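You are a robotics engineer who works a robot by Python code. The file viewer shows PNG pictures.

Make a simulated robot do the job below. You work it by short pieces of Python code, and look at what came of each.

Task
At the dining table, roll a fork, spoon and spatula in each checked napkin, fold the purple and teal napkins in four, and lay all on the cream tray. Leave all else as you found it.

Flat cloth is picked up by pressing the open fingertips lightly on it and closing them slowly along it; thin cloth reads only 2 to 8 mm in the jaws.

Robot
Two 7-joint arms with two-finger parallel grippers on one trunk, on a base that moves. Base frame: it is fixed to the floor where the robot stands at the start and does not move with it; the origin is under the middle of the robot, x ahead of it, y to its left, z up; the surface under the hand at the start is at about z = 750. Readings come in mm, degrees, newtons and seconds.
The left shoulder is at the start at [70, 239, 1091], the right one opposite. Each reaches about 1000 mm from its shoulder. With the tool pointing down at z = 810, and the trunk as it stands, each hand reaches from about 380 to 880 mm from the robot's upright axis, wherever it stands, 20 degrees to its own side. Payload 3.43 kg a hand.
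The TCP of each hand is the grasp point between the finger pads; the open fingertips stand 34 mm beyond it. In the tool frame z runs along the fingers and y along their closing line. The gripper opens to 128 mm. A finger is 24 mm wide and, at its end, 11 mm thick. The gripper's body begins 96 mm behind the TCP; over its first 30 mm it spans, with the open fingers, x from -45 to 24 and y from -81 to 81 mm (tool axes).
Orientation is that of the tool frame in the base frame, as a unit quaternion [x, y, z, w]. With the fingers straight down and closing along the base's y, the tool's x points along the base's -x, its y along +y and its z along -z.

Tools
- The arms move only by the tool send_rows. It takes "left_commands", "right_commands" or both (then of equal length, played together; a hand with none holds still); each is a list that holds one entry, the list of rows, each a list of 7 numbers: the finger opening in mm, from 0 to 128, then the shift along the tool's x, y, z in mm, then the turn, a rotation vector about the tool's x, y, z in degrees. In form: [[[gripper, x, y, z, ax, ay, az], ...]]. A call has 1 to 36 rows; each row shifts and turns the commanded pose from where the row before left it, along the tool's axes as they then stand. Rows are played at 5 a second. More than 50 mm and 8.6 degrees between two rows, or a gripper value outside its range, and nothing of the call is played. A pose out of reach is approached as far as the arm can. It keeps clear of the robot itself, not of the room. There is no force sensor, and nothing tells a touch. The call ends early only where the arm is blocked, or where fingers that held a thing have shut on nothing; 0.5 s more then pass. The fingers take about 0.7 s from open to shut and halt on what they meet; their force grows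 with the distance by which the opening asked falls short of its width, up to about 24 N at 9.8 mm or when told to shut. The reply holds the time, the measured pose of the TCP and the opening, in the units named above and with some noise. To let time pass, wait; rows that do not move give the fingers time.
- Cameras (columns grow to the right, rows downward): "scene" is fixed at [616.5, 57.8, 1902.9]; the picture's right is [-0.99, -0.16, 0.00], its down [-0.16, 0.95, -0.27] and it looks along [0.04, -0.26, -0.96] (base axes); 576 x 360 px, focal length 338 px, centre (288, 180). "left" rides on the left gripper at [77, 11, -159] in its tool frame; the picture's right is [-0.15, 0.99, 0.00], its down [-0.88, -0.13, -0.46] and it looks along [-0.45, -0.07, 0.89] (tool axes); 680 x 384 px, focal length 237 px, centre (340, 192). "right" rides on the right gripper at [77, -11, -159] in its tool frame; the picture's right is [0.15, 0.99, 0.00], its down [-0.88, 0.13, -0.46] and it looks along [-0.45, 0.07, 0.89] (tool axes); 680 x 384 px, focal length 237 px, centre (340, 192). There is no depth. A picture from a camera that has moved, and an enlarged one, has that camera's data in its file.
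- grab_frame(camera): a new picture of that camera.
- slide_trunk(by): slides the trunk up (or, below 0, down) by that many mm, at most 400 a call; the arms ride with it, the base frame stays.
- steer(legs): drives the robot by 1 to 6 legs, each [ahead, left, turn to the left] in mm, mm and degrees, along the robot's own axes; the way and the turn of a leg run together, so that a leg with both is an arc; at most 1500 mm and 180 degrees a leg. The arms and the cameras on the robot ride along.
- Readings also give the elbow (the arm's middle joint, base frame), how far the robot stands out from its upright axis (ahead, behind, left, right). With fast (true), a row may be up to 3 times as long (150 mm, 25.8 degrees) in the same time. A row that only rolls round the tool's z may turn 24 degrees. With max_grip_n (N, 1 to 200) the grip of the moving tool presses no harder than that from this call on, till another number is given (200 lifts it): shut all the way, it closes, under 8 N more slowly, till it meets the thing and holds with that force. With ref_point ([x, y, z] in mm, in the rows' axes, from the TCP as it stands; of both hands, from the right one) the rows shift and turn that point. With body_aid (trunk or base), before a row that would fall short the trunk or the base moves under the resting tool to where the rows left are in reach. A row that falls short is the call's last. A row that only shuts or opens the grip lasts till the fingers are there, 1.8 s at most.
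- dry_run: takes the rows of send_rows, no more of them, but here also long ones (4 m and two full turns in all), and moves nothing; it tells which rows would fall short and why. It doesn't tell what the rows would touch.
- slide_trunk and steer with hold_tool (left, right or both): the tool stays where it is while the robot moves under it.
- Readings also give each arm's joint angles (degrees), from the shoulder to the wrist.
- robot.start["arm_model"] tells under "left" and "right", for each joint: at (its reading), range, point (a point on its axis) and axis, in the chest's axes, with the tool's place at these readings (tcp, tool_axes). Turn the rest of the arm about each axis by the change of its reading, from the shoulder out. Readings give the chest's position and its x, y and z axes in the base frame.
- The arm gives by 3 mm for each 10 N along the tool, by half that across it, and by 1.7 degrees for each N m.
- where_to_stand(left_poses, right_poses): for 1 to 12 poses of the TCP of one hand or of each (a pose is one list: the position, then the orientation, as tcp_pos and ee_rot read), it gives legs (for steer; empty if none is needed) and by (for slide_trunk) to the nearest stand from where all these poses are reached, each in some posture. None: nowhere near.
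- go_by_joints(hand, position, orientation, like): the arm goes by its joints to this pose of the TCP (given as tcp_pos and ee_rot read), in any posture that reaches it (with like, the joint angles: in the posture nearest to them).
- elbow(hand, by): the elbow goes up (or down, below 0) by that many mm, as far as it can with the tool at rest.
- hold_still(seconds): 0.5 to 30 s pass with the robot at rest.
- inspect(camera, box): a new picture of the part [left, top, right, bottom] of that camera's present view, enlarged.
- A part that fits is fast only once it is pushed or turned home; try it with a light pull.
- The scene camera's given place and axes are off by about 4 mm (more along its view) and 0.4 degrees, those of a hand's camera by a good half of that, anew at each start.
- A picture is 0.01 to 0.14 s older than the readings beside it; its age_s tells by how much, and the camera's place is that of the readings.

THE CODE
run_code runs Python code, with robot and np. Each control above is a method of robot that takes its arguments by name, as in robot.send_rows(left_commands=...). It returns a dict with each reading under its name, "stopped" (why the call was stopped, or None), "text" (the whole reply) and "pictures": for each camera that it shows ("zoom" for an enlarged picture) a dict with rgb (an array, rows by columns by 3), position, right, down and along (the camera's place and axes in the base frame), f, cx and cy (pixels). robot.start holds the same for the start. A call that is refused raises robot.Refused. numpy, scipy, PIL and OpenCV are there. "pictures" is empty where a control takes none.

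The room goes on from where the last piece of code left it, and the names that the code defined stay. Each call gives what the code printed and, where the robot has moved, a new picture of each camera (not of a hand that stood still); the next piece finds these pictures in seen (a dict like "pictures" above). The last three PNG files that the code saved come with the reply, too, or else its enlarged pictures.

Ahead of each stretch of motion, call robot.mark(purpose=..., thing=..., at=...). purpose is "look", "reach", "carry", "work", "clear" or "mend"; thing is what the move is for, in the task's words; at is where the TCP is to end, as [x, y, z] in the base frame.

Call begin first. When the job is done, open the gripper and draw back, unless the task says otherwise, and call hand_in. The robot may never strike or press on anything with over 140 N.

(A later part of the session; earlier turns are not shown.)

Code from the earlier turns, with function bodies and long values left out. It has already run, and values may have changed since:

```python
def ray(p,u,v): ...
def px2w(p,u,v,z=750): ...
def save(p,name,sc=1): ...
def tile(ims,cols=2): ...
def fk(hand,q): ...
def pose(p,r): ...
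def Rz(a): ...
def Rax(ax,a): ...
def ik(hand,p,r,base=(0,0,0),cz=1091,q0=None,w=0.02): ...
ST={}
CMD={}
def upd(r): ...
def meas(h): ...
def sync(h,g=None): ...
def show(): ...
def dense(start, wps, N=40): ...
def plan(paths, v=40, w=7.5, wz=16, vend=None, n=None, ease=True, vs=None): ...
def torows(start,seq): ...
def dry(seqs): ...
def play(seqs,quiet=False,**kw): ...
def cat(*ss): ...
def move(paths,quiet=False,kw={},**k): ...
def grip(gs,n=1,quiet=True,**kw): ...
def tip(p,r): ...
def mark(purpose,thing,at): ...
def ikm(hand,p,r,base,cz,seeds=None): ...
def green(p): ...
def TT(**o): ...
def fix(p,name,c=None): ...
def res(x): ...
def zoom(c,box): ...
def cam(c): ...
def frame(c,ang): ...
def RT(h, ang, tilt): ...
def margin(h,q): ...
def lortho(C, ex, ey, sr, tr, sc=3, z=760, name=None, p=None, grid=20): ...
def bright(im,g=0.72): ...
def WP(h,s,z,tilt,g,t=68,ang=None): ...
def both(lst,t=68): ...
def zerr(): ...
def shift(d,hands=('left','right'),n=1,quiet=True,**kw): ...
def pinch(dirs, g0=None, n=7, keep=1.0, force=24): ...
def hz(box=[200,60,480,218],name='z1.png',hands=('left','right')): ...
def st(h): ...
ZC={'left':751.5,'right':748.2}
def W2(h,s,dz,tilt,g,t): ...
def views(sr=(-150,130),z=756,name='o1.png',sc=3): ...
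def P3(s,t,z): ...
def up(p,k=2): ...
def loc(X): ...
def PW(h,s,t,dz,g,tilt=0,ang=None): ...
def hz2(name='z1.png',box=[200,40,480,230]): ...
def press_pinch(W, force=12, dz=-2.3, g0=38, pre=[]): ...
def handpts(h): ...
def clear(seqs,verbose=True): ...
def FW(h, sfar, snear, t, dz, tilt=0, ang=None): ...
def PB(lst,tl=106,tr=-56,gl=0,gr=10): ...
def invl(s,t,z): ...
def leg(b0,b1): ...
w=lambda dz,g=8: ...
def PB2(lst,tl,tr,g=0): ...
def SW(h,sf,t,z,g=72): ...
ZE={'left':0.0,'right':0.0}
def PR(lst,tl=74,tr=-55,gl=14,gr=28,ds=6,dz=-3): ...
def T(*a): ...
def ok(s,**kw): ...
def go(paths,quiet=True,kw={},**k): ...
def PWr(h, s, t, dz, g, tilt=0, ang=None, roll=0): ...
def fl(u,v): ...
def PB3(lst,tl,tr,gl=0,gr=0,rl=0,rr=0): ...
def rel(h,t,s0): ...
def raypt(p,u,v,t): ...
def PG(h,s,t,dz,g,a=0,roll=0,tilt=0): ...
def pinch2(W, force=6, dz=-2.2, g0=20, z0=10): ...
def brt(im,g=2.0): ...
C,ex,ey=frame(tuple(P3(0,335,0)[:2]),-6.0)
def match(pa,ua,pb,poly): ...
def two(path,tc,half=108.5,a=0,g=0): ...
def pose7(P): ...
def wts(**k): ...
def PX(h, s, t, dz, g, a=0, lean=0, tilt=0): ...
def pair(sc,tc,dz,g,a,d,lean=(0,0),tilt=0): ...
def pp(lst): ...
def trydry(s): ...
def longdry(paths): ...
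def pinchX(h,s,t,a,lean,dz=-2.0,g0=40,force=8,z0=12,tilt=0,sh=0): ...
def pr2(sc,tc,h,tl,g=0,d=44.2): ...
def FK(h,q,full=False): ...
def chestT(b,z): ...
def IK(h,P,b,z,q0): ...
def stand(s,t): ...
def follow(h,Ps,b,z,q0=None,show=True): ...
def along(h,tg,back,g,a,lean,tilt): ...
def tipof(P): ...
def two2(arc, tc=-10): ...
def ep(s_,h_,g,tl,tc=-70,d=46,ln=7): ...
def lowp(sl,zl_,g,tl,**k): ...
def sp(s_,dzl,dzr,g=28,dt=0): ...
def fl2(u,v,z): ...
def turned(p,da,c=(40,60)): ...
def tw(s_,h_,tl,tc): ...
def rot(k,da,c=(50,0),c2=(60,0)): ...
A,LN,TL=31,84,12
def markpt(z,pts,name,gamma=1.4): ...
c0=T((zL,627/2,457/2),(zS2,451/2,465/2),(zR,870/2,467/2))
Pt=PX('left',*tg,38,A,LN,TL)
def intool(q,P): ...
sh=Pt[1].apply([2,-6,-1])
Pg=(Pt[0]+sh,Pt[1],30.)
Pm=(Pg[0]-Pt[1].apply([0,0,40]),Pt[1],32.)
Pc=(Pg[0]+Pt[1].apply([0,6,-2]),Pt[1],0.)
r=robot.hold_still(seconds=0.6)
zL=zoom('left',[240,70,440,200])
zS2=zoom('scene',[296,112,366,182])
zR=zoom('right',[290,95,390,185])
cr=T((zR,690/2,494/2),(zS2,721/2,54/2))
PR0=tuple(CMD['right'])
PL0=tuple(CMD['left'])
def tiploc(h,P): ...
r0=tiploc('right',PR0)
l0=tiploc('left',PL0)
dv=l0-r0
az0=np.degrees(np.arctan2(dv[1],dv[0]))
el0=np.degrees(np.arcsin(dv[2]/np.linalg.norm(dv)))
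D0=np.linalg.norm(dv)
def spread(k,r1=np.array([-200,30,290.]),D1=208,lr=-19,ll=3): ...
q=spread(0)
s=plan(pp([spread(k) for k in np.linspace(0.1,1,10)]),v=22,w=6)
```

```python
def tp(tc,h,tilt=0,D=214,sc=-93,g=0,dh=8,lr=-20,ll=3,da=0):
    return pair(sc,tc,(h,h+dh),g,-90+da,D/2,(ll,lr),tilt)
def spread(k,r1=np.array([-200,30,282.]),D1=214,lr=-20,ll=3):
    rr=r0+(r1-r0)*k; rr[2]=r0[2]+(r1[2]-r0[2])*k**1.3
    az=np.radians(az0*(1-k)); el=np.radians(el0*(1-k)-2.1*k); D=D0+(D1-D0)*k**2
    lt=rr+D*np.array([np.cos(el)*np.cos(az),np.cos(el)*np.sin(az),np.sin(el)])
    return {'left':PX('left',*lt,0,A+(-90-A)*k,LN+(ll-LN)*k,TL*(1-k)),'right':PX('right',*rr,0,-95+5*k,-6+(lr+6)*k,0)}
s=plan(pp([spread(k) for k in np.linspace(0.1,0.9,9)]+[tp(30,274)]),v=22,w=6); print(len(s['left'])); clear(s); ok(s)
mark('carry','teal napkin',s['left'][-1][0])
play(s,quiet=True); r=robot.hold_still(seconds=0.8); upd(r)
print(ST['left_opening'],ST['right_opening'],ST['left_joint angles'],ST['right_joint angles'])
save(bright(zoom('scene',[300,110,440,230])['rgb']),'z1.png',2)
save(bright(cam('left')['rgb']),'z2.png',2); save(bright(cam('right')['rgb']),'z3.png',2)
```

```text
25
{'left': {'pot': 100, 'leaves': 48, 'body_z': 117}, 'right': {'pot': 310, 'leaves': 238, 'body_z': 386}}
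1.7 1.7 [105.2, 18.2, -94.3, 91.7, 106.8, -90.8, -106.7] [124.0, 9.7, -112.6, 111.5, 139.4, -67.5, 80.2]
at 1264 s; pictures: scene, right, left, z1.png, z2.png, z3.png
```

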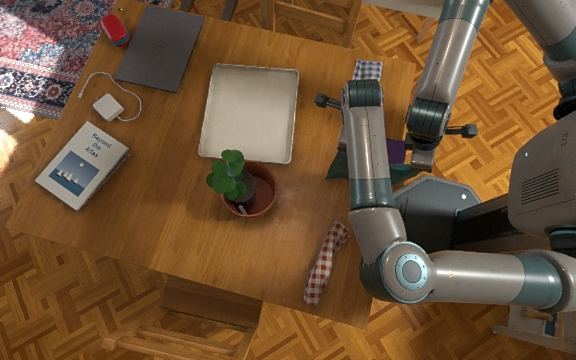

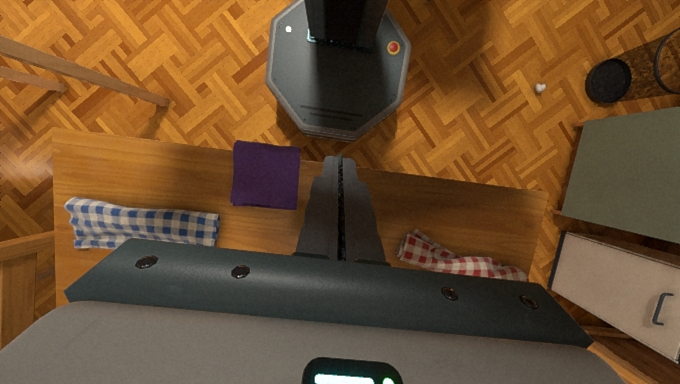

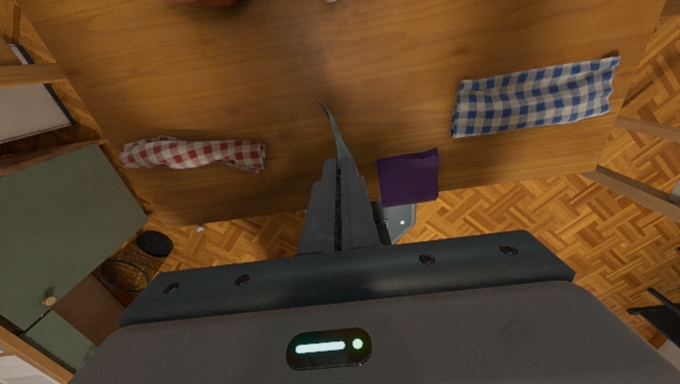

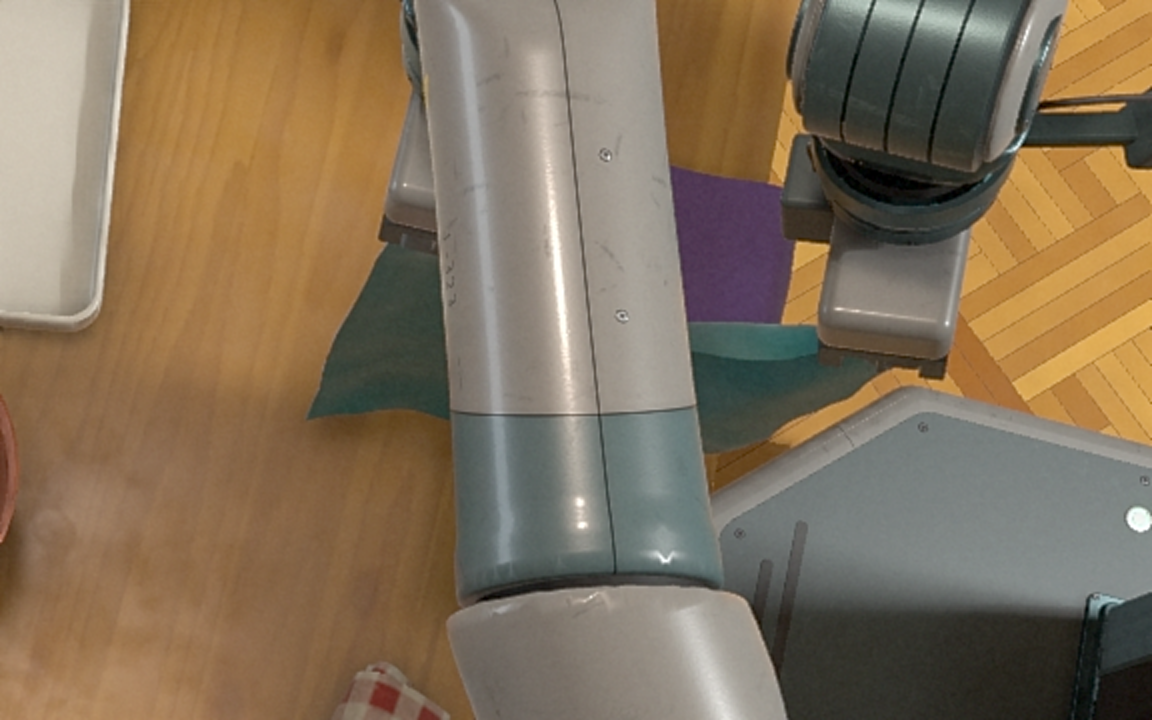

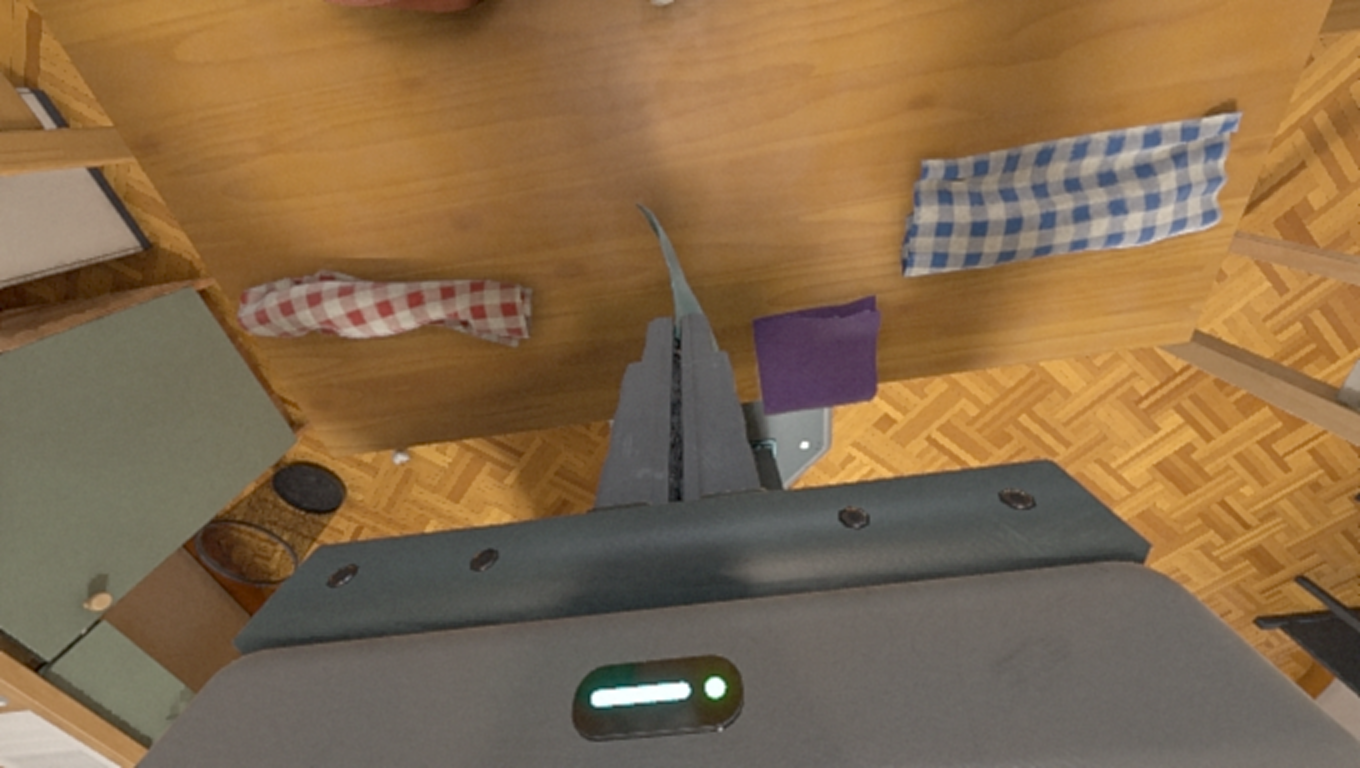

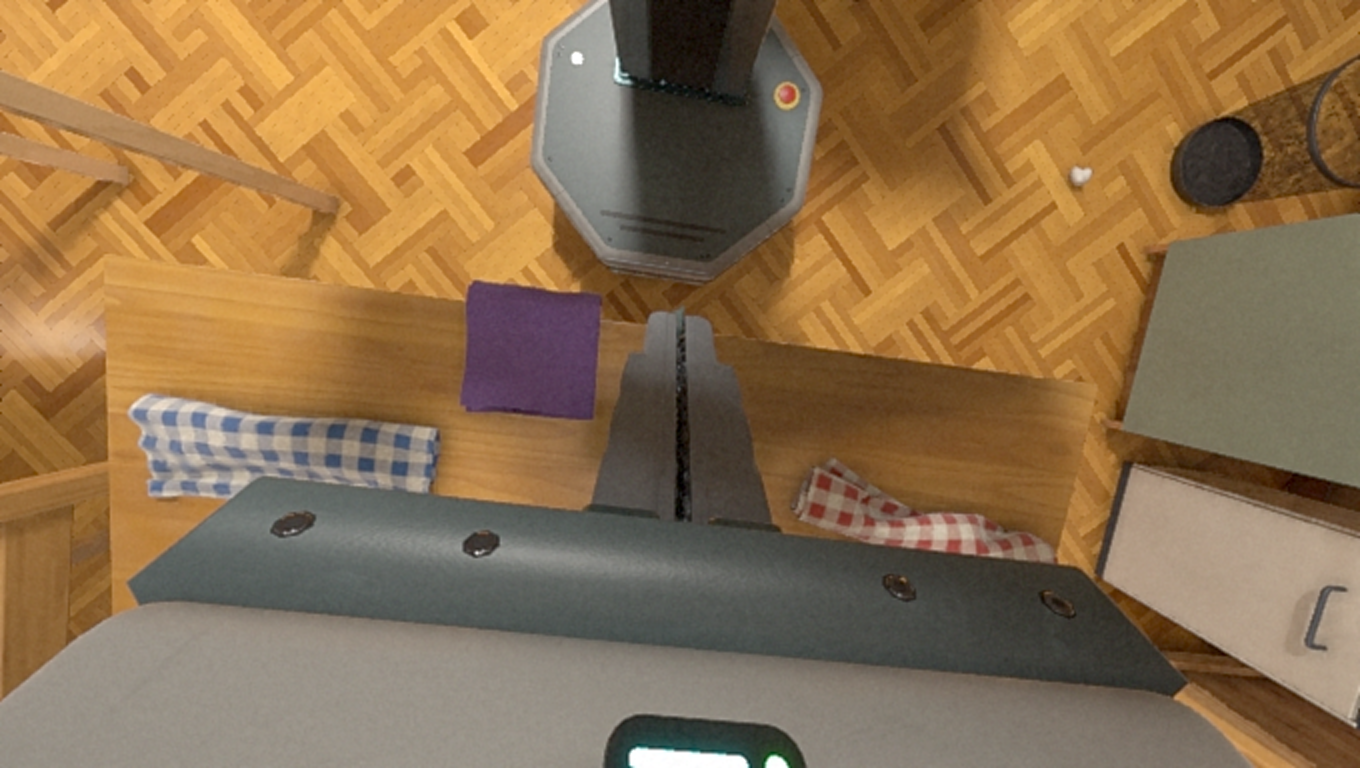

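```python
zS=zoom('scene',[300,110,440,230]); pl=cam('left')
fb=T((pl,640/2,204/2),(zS,308/2,418/2))
zA=zoom('scene',[375,150,445,195]); zB=zoom('left',[290,90,390,180]); zC=zoom('right',[290,130,390,200])
save(brt(zA['rgb'],1.6),'z1.png',2); save(brt(zB['rgb'],1.4),'z2.png',2); save(brt(zC['rgb'],1.4),'z3.png',2)
```

```text
[36.8 59.7 30.8] [0.2 0.2]
at 1264 s; pictures: z1.png, z2.png, z3.png
```

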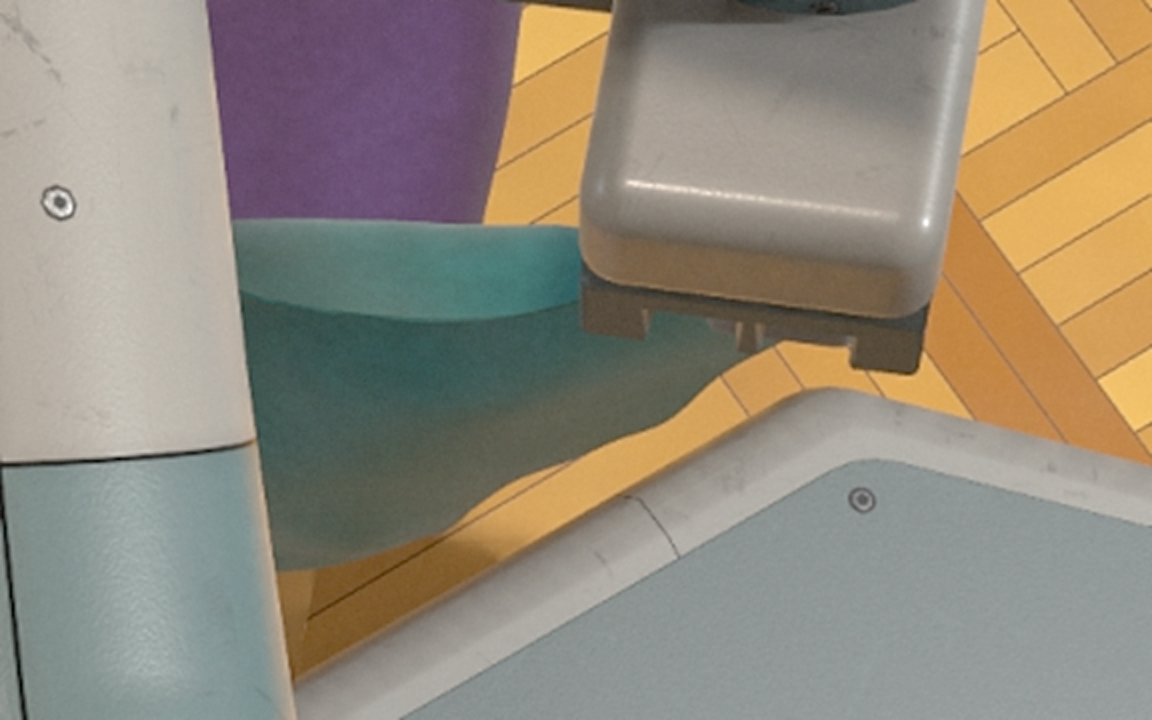

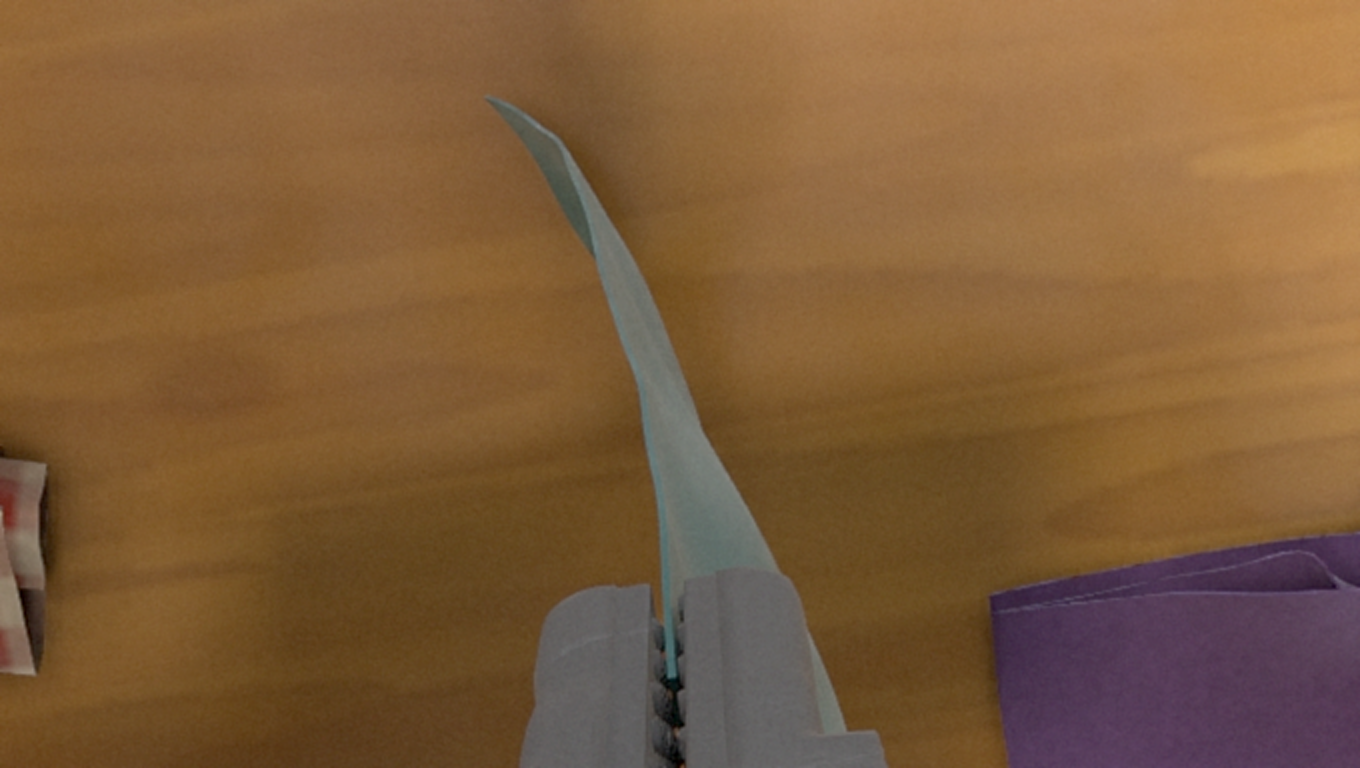

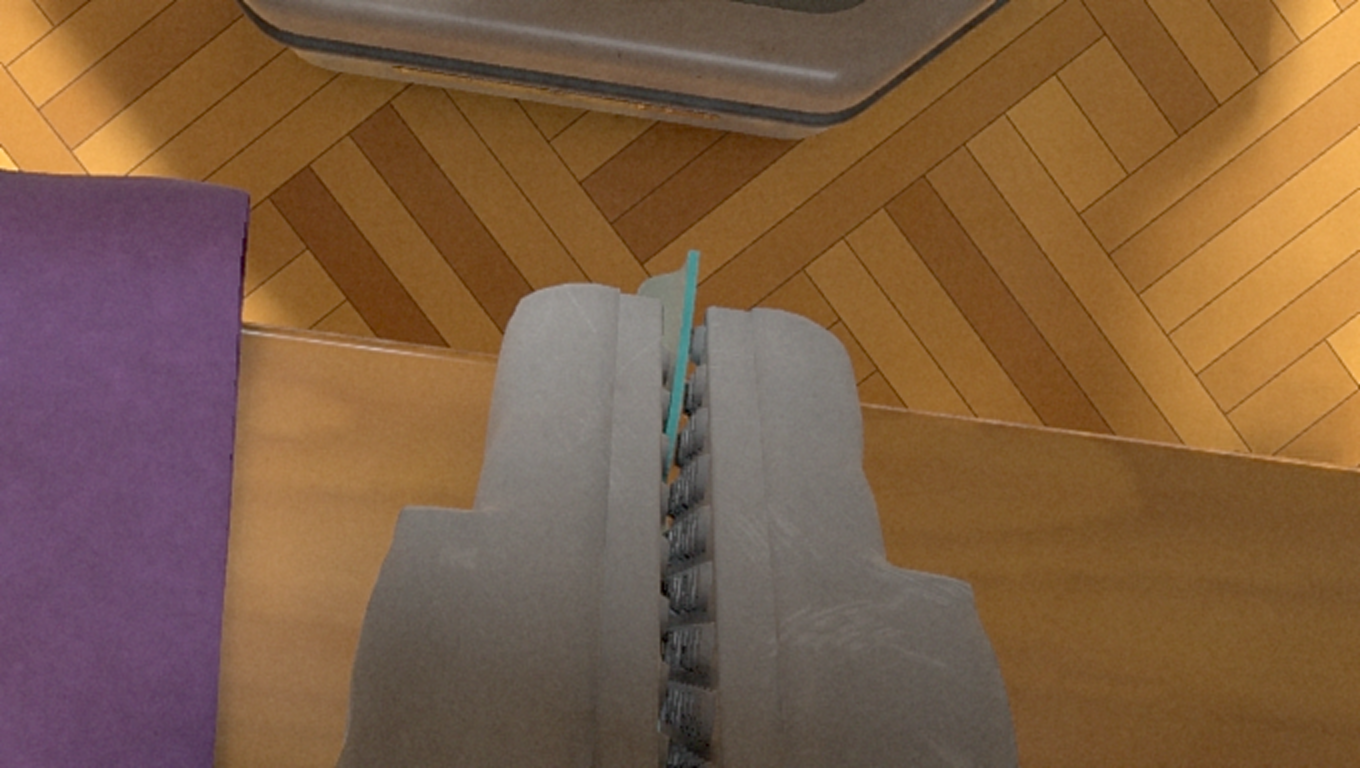

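```python
for (u,v) in [(280,570),(450,525),(520,480),(670,420),(778,345)]:
    print(u,v,loc(px2w(zA,u/2,v/2,780)))
for (u,v) in [(308,418),(400,410),(448,420)]:
    print(u,v,loc(px2w(zS,u/2,v/2,780)))
print('top'); 
for (u,v) in [(240,295),(420,322),(580,298),(240,220),(580,228)]:
    print(u,v,loc(px2w(zA,u/2,v/2,750+280)),loc(px2w(zA,u/2,v/2,750+255)))
# left jaw: where the side edge ends (corner)
PLc=tuple(CMD['left'])
o=np.array(zB['position']); d_=ray(zB,673/2,683/2); n=PLc[1].apply([0,1,0])
for x in (0,6,12):
    nx=PLc[1].apply([1,0,0]); k=((tipof(PLc)+nx*x-o)@nx)/(d_@nx); print(x,intool(loc(o+k*d_),PLc))
```

```text
280 570 [-188.2   20.2   30. ]
450 525 [-221.7    0.6   30. ]
520 480 [-234.5  -13.3   30. ]
670 420 [-263.6  -35.3   30. ]
778 345 [-283.5  -58.3   30. ]
308 418 [36.6 59.5 30. ]
400 410 [-13.5  40.8  30. ]
448 420 [-41.5  39.4  30. ]
top
240 295 [-113.6   58.6  280. ] [-119.1   48.8  255. ]
420 322 [-144.    55.3  280. ] [-150.3   45.4  255. ]
580 298 [-169.5   43.9  280. ] [-176.5   33.7  255. ]
240 220 [-111.2   45.3  280. ] [-116.6   35.2  255. ]
580 228 [-167.3   31.5  280. ] [-174.3   21.   255. ]
0 [ 0.  -0.5  2.4]
6 [  6.    0.4 -13. ]
12 [ 12.    1.4 -28.4]
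at 1264 s; pictures: none, as the robot has not moved
```

```python
s=plan(pp([tp(14,258,0,D=228)]),v=8); ok(s)
mark('work','teal napkin',s['left'][-1][0])
play(s,quiet=True); r=robot.hold_still(seconds=0.6); upd(r)
print(ST['left_opening'],ST['right_opening'])
zS=zoom('scene',[300,120,440,210]); zB=zoom('left',[290,90,390,180]); zC=zoom('right',[290,130,390,200])
save(brt(zS['rgb'],1.6),'z1.png',2); save(brt(zB['rgb'],1.4),'z2.png',2); save(brt(zC['rgb'],1.4),'z3.png',2)
```

```text
1.7 1.7
at 1266 s; pictures: scene, right, left, z1.png, z2.png, z3.png
```

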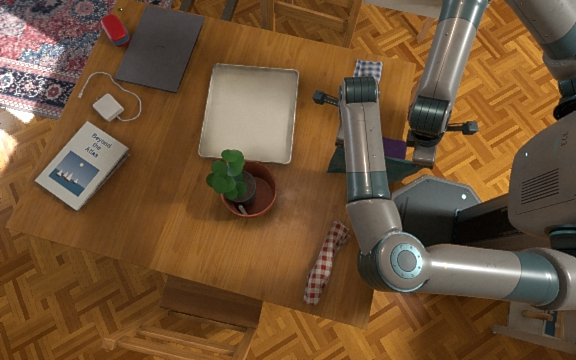

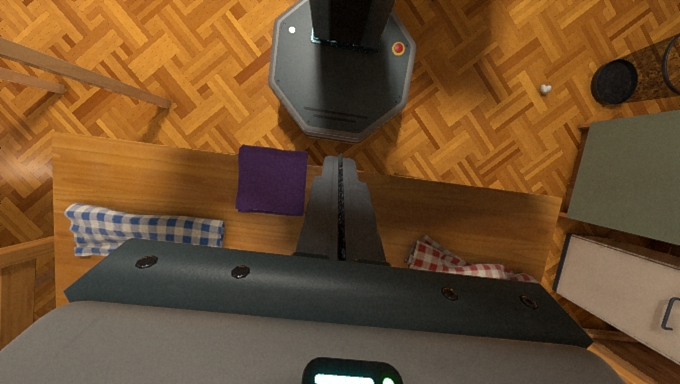

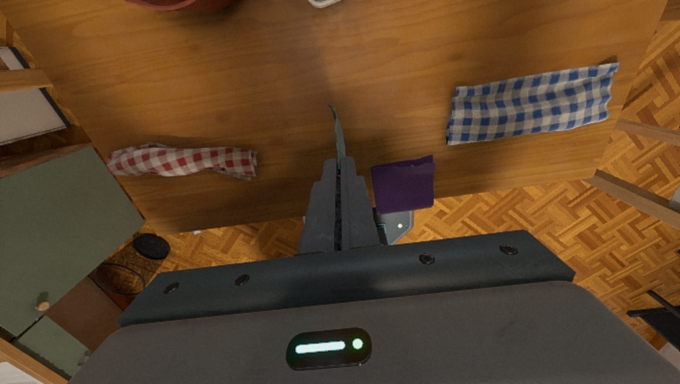

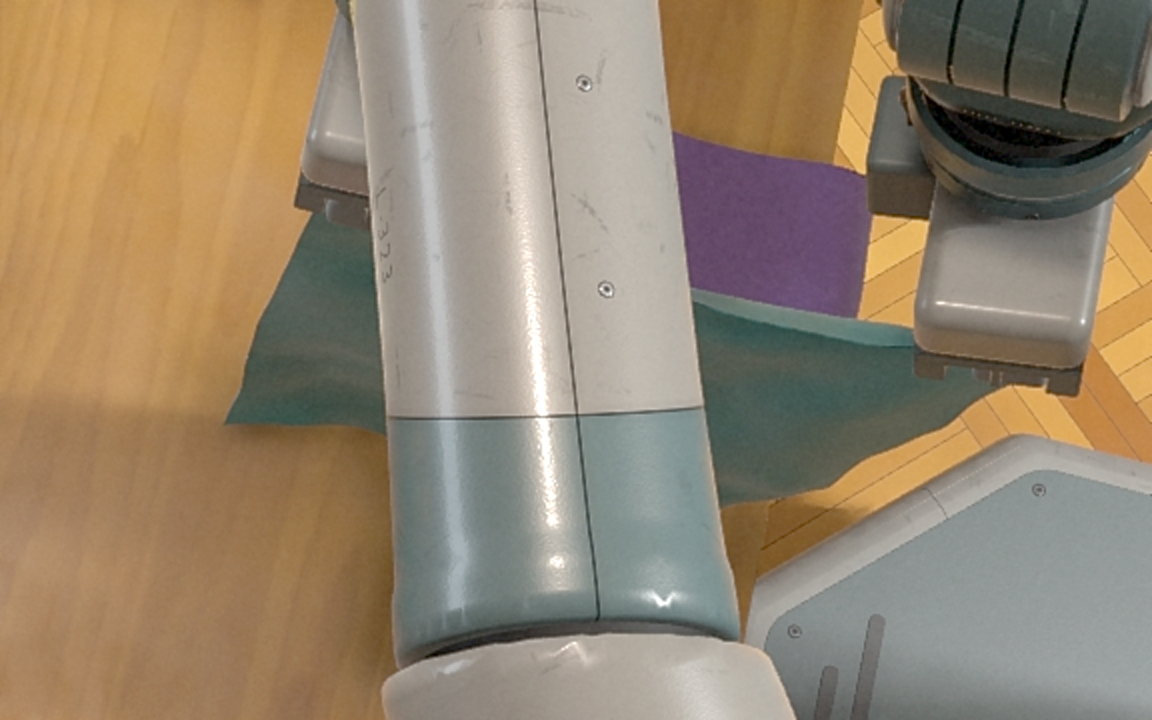

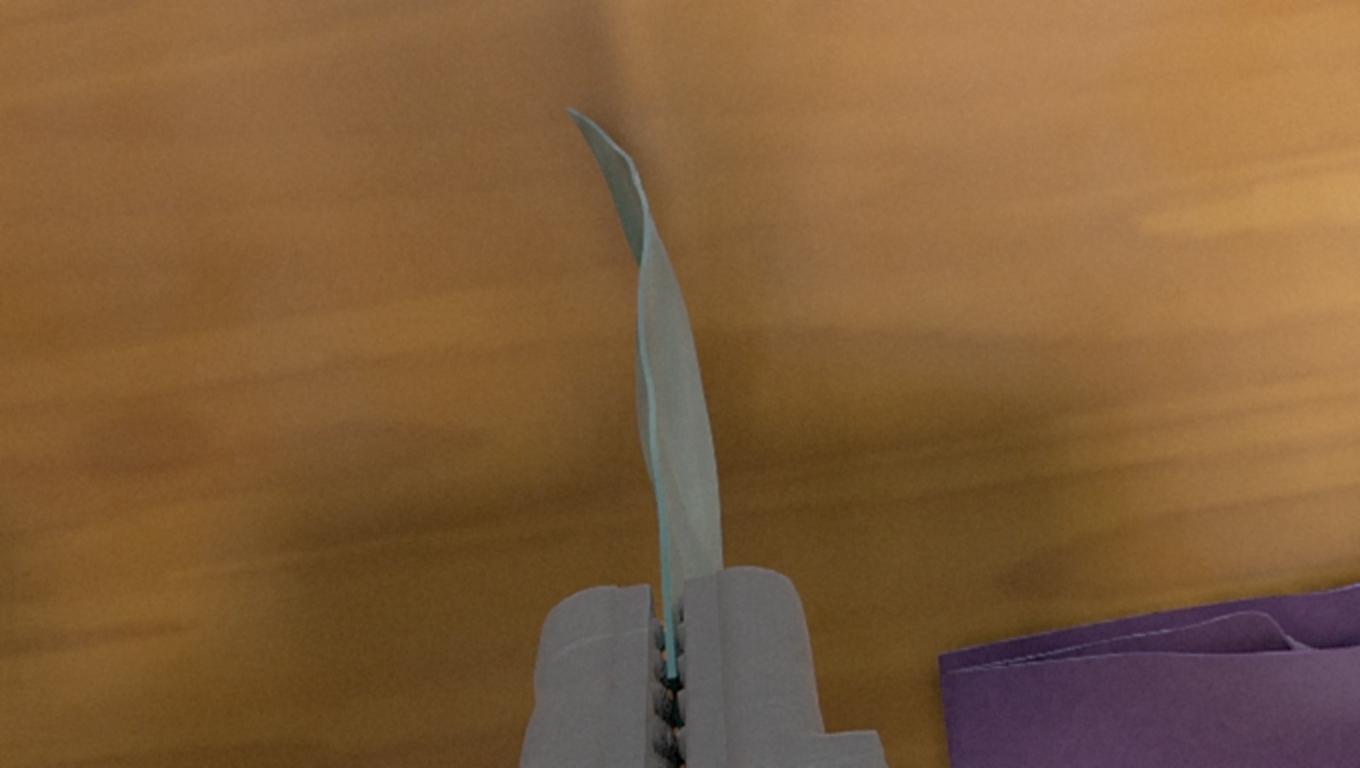

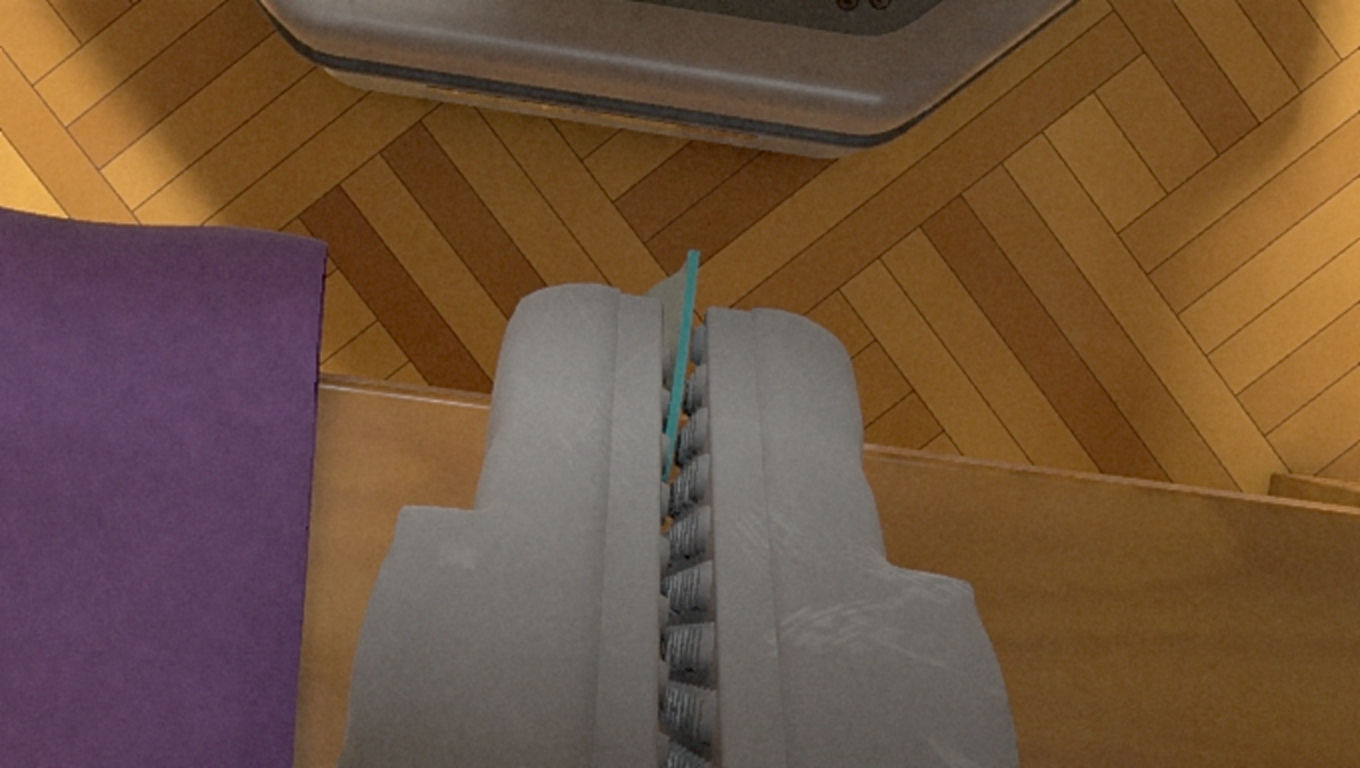

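```python
fb=T((zB,569/2,108/2),(zS,226/2,423/2))
hb=fb[2]; h0=258-hb
W=[(24,h0-1,0),(46,h0-9,2),(76,h0-27,4),(110,h0-56,6),(138,h0-88,6),(152,h0-112,4)]
s=plan(pp([tp(t_,h_,tl,D=230,sc=-94) for t_,h_,tl in W]),v=13); print(len(s['left'])); ok(s); clear(s)
mark('work','teal napkin',s['left'][-1][0])
play(s,quiet=True); 
print(ST['left_opening'],ST['right_opening'])
zS=zoom('scene',[300,130,440,220]); pl=cam('left'); pr=cam('right')
save(brt(zS['rgb'],1.6),'z1.png',2); save(brt(pl['rgb'],1.3),'z2.png',2); save(brt(pr['rgb'],1.3),'z3.png',2)
```

```text
[40.4 32.  20. ] [1.6 1.6]
17
{'left': {'pot': 141, 'leaves': 130, 'body_z': 250}, 'right': {'pot': 318, 'leaves': 340, 'body_z': 237}}
1.7 1.7
at 1271 s; pictures: scene, right, left, z1.png, z2.png, z3.png
```

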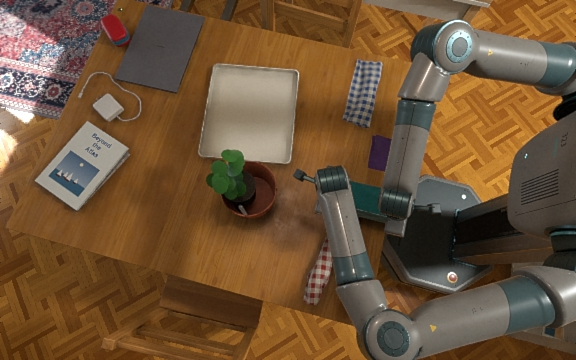

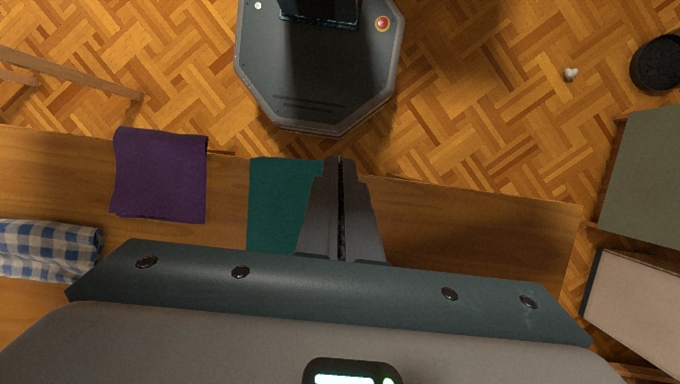

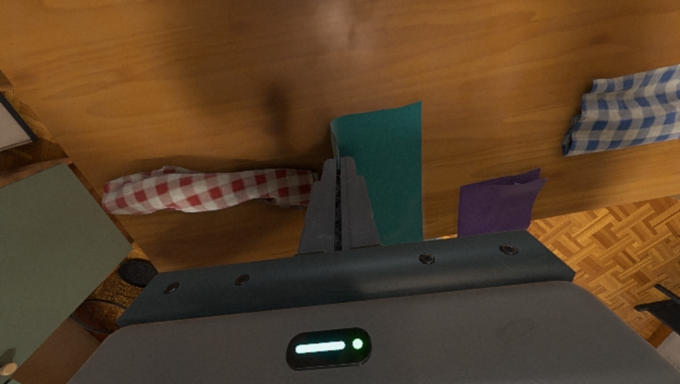

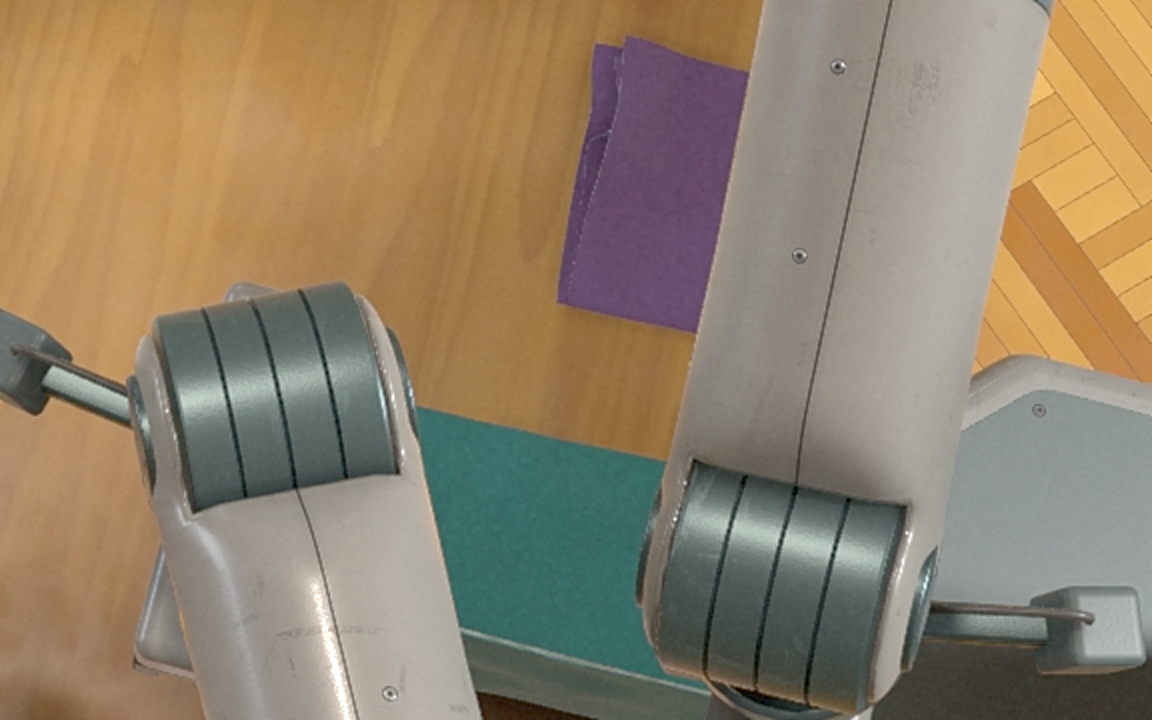

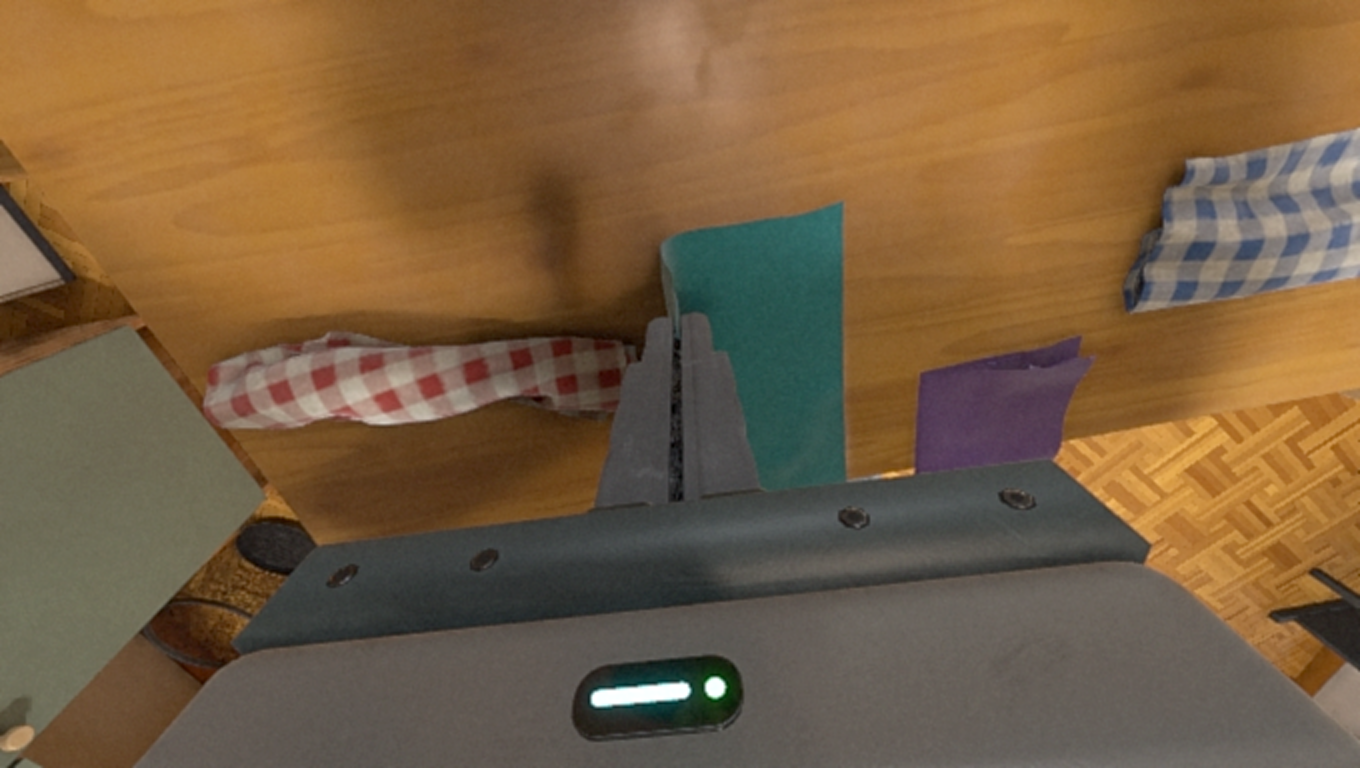

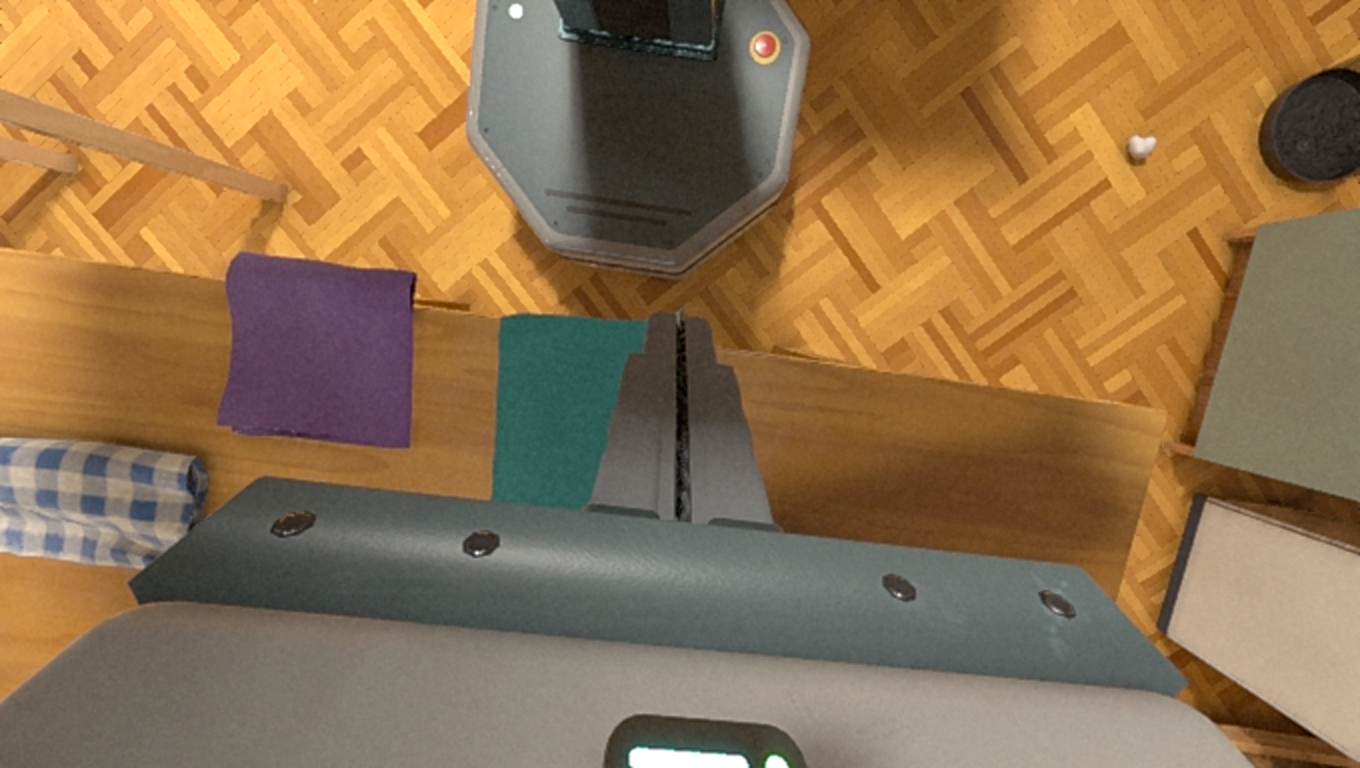

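```python
zB=zoom('left',[310,80,450,170]); zC=zoom('right',[225,135,345,215])
save(brt(zB['rgb'],1.4),'z2.png',2); save(brt(zC['rgb'],1.4),'z3.png',2)
a=lortho(C,ex,ey,(-250,80),(-60,190),2.5,751,p=pl); b=lortho(C,ex,ey,(-250,80),(-60,190),2.5,751,p=pr)
save(tile([a,b]),'o1.png')
```

```text
at 1271 s; pictures: z2.png, z3.png, o1.png
```

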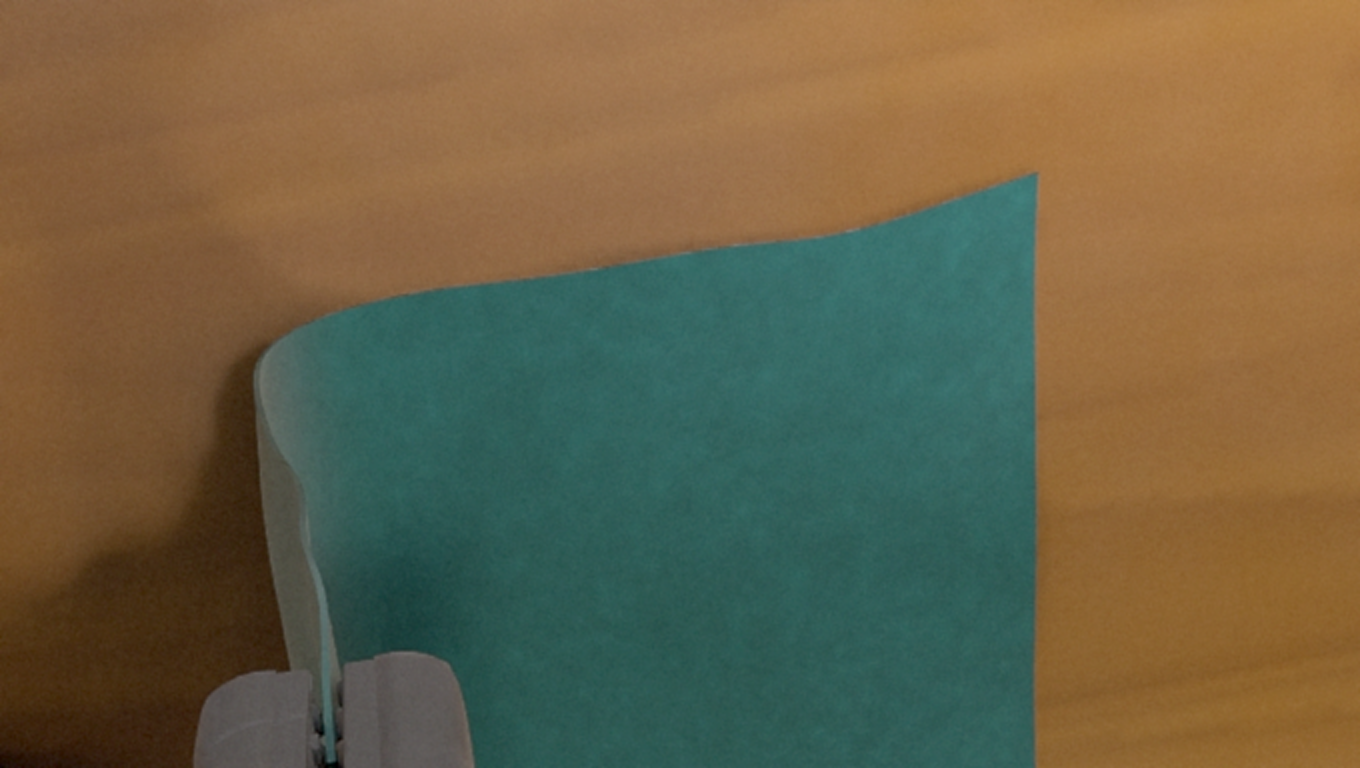

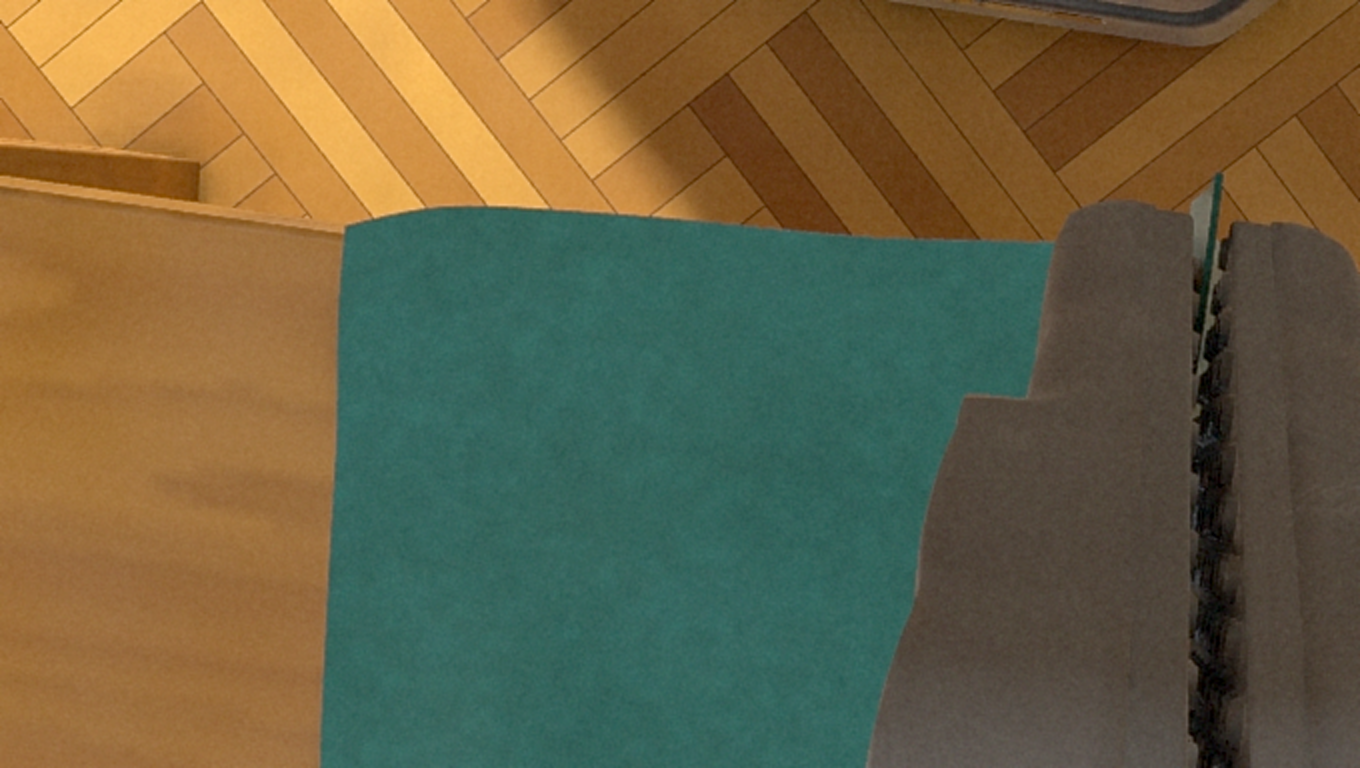

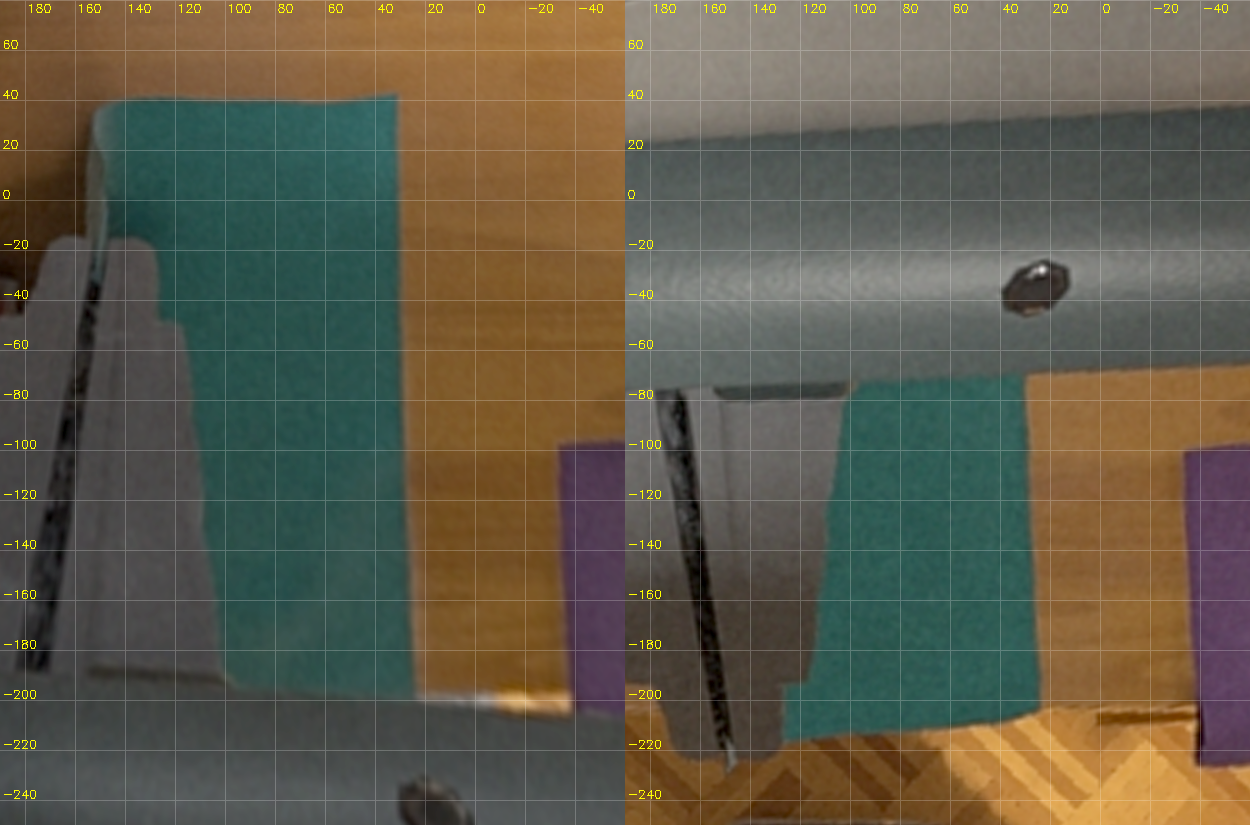

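```python
W=[(140,113,-3,-91,0.3,7),(112,93,-13,-86,0.8,7),(82,67,-23,-81,1.2,6),(58,39,-31,-78,1.6,5),(46,20,-35,-77.5,1.6,4)]
s=plan(pp([tp(t_,h_,tl,D=228-i*0.5,sc=sc_,da=da,dh=dh) for i,(t_,h_,tl,sc_,da,dh) in enumerate(W)]),v=13); print(len(s['left'])); ok(s); clear(s)
mark('work','teal napkin',s['left'][-1][0])
play(s,quiet=True); 
print(ST['left_opening'],ST['right_opening'])
zS=zoom('scene',[320,145,420,215]); pl=cam('left'); pr=cam('right')
zB=zoom('left',[220,70,420,200]); zC=zoom('right',[260,70,460,200])
save(brt(zS['rgb'],1.6),'z1.png',2); save(brt(zB['rgb'],1.3),'z2.png',2); save(brt(zC['rgb'],1.3),'z3.png',2)
```

```text
15
{'left': {'pot': 139, 'leaves': 130, 'body_z': 79}, 'right': {'pot': 304, 'leaves': 329, 'body_z': 67}}
1.7 1.7
at 1275 s; pictures: scene, right, left, z1.png, z2.png, z3.png
```

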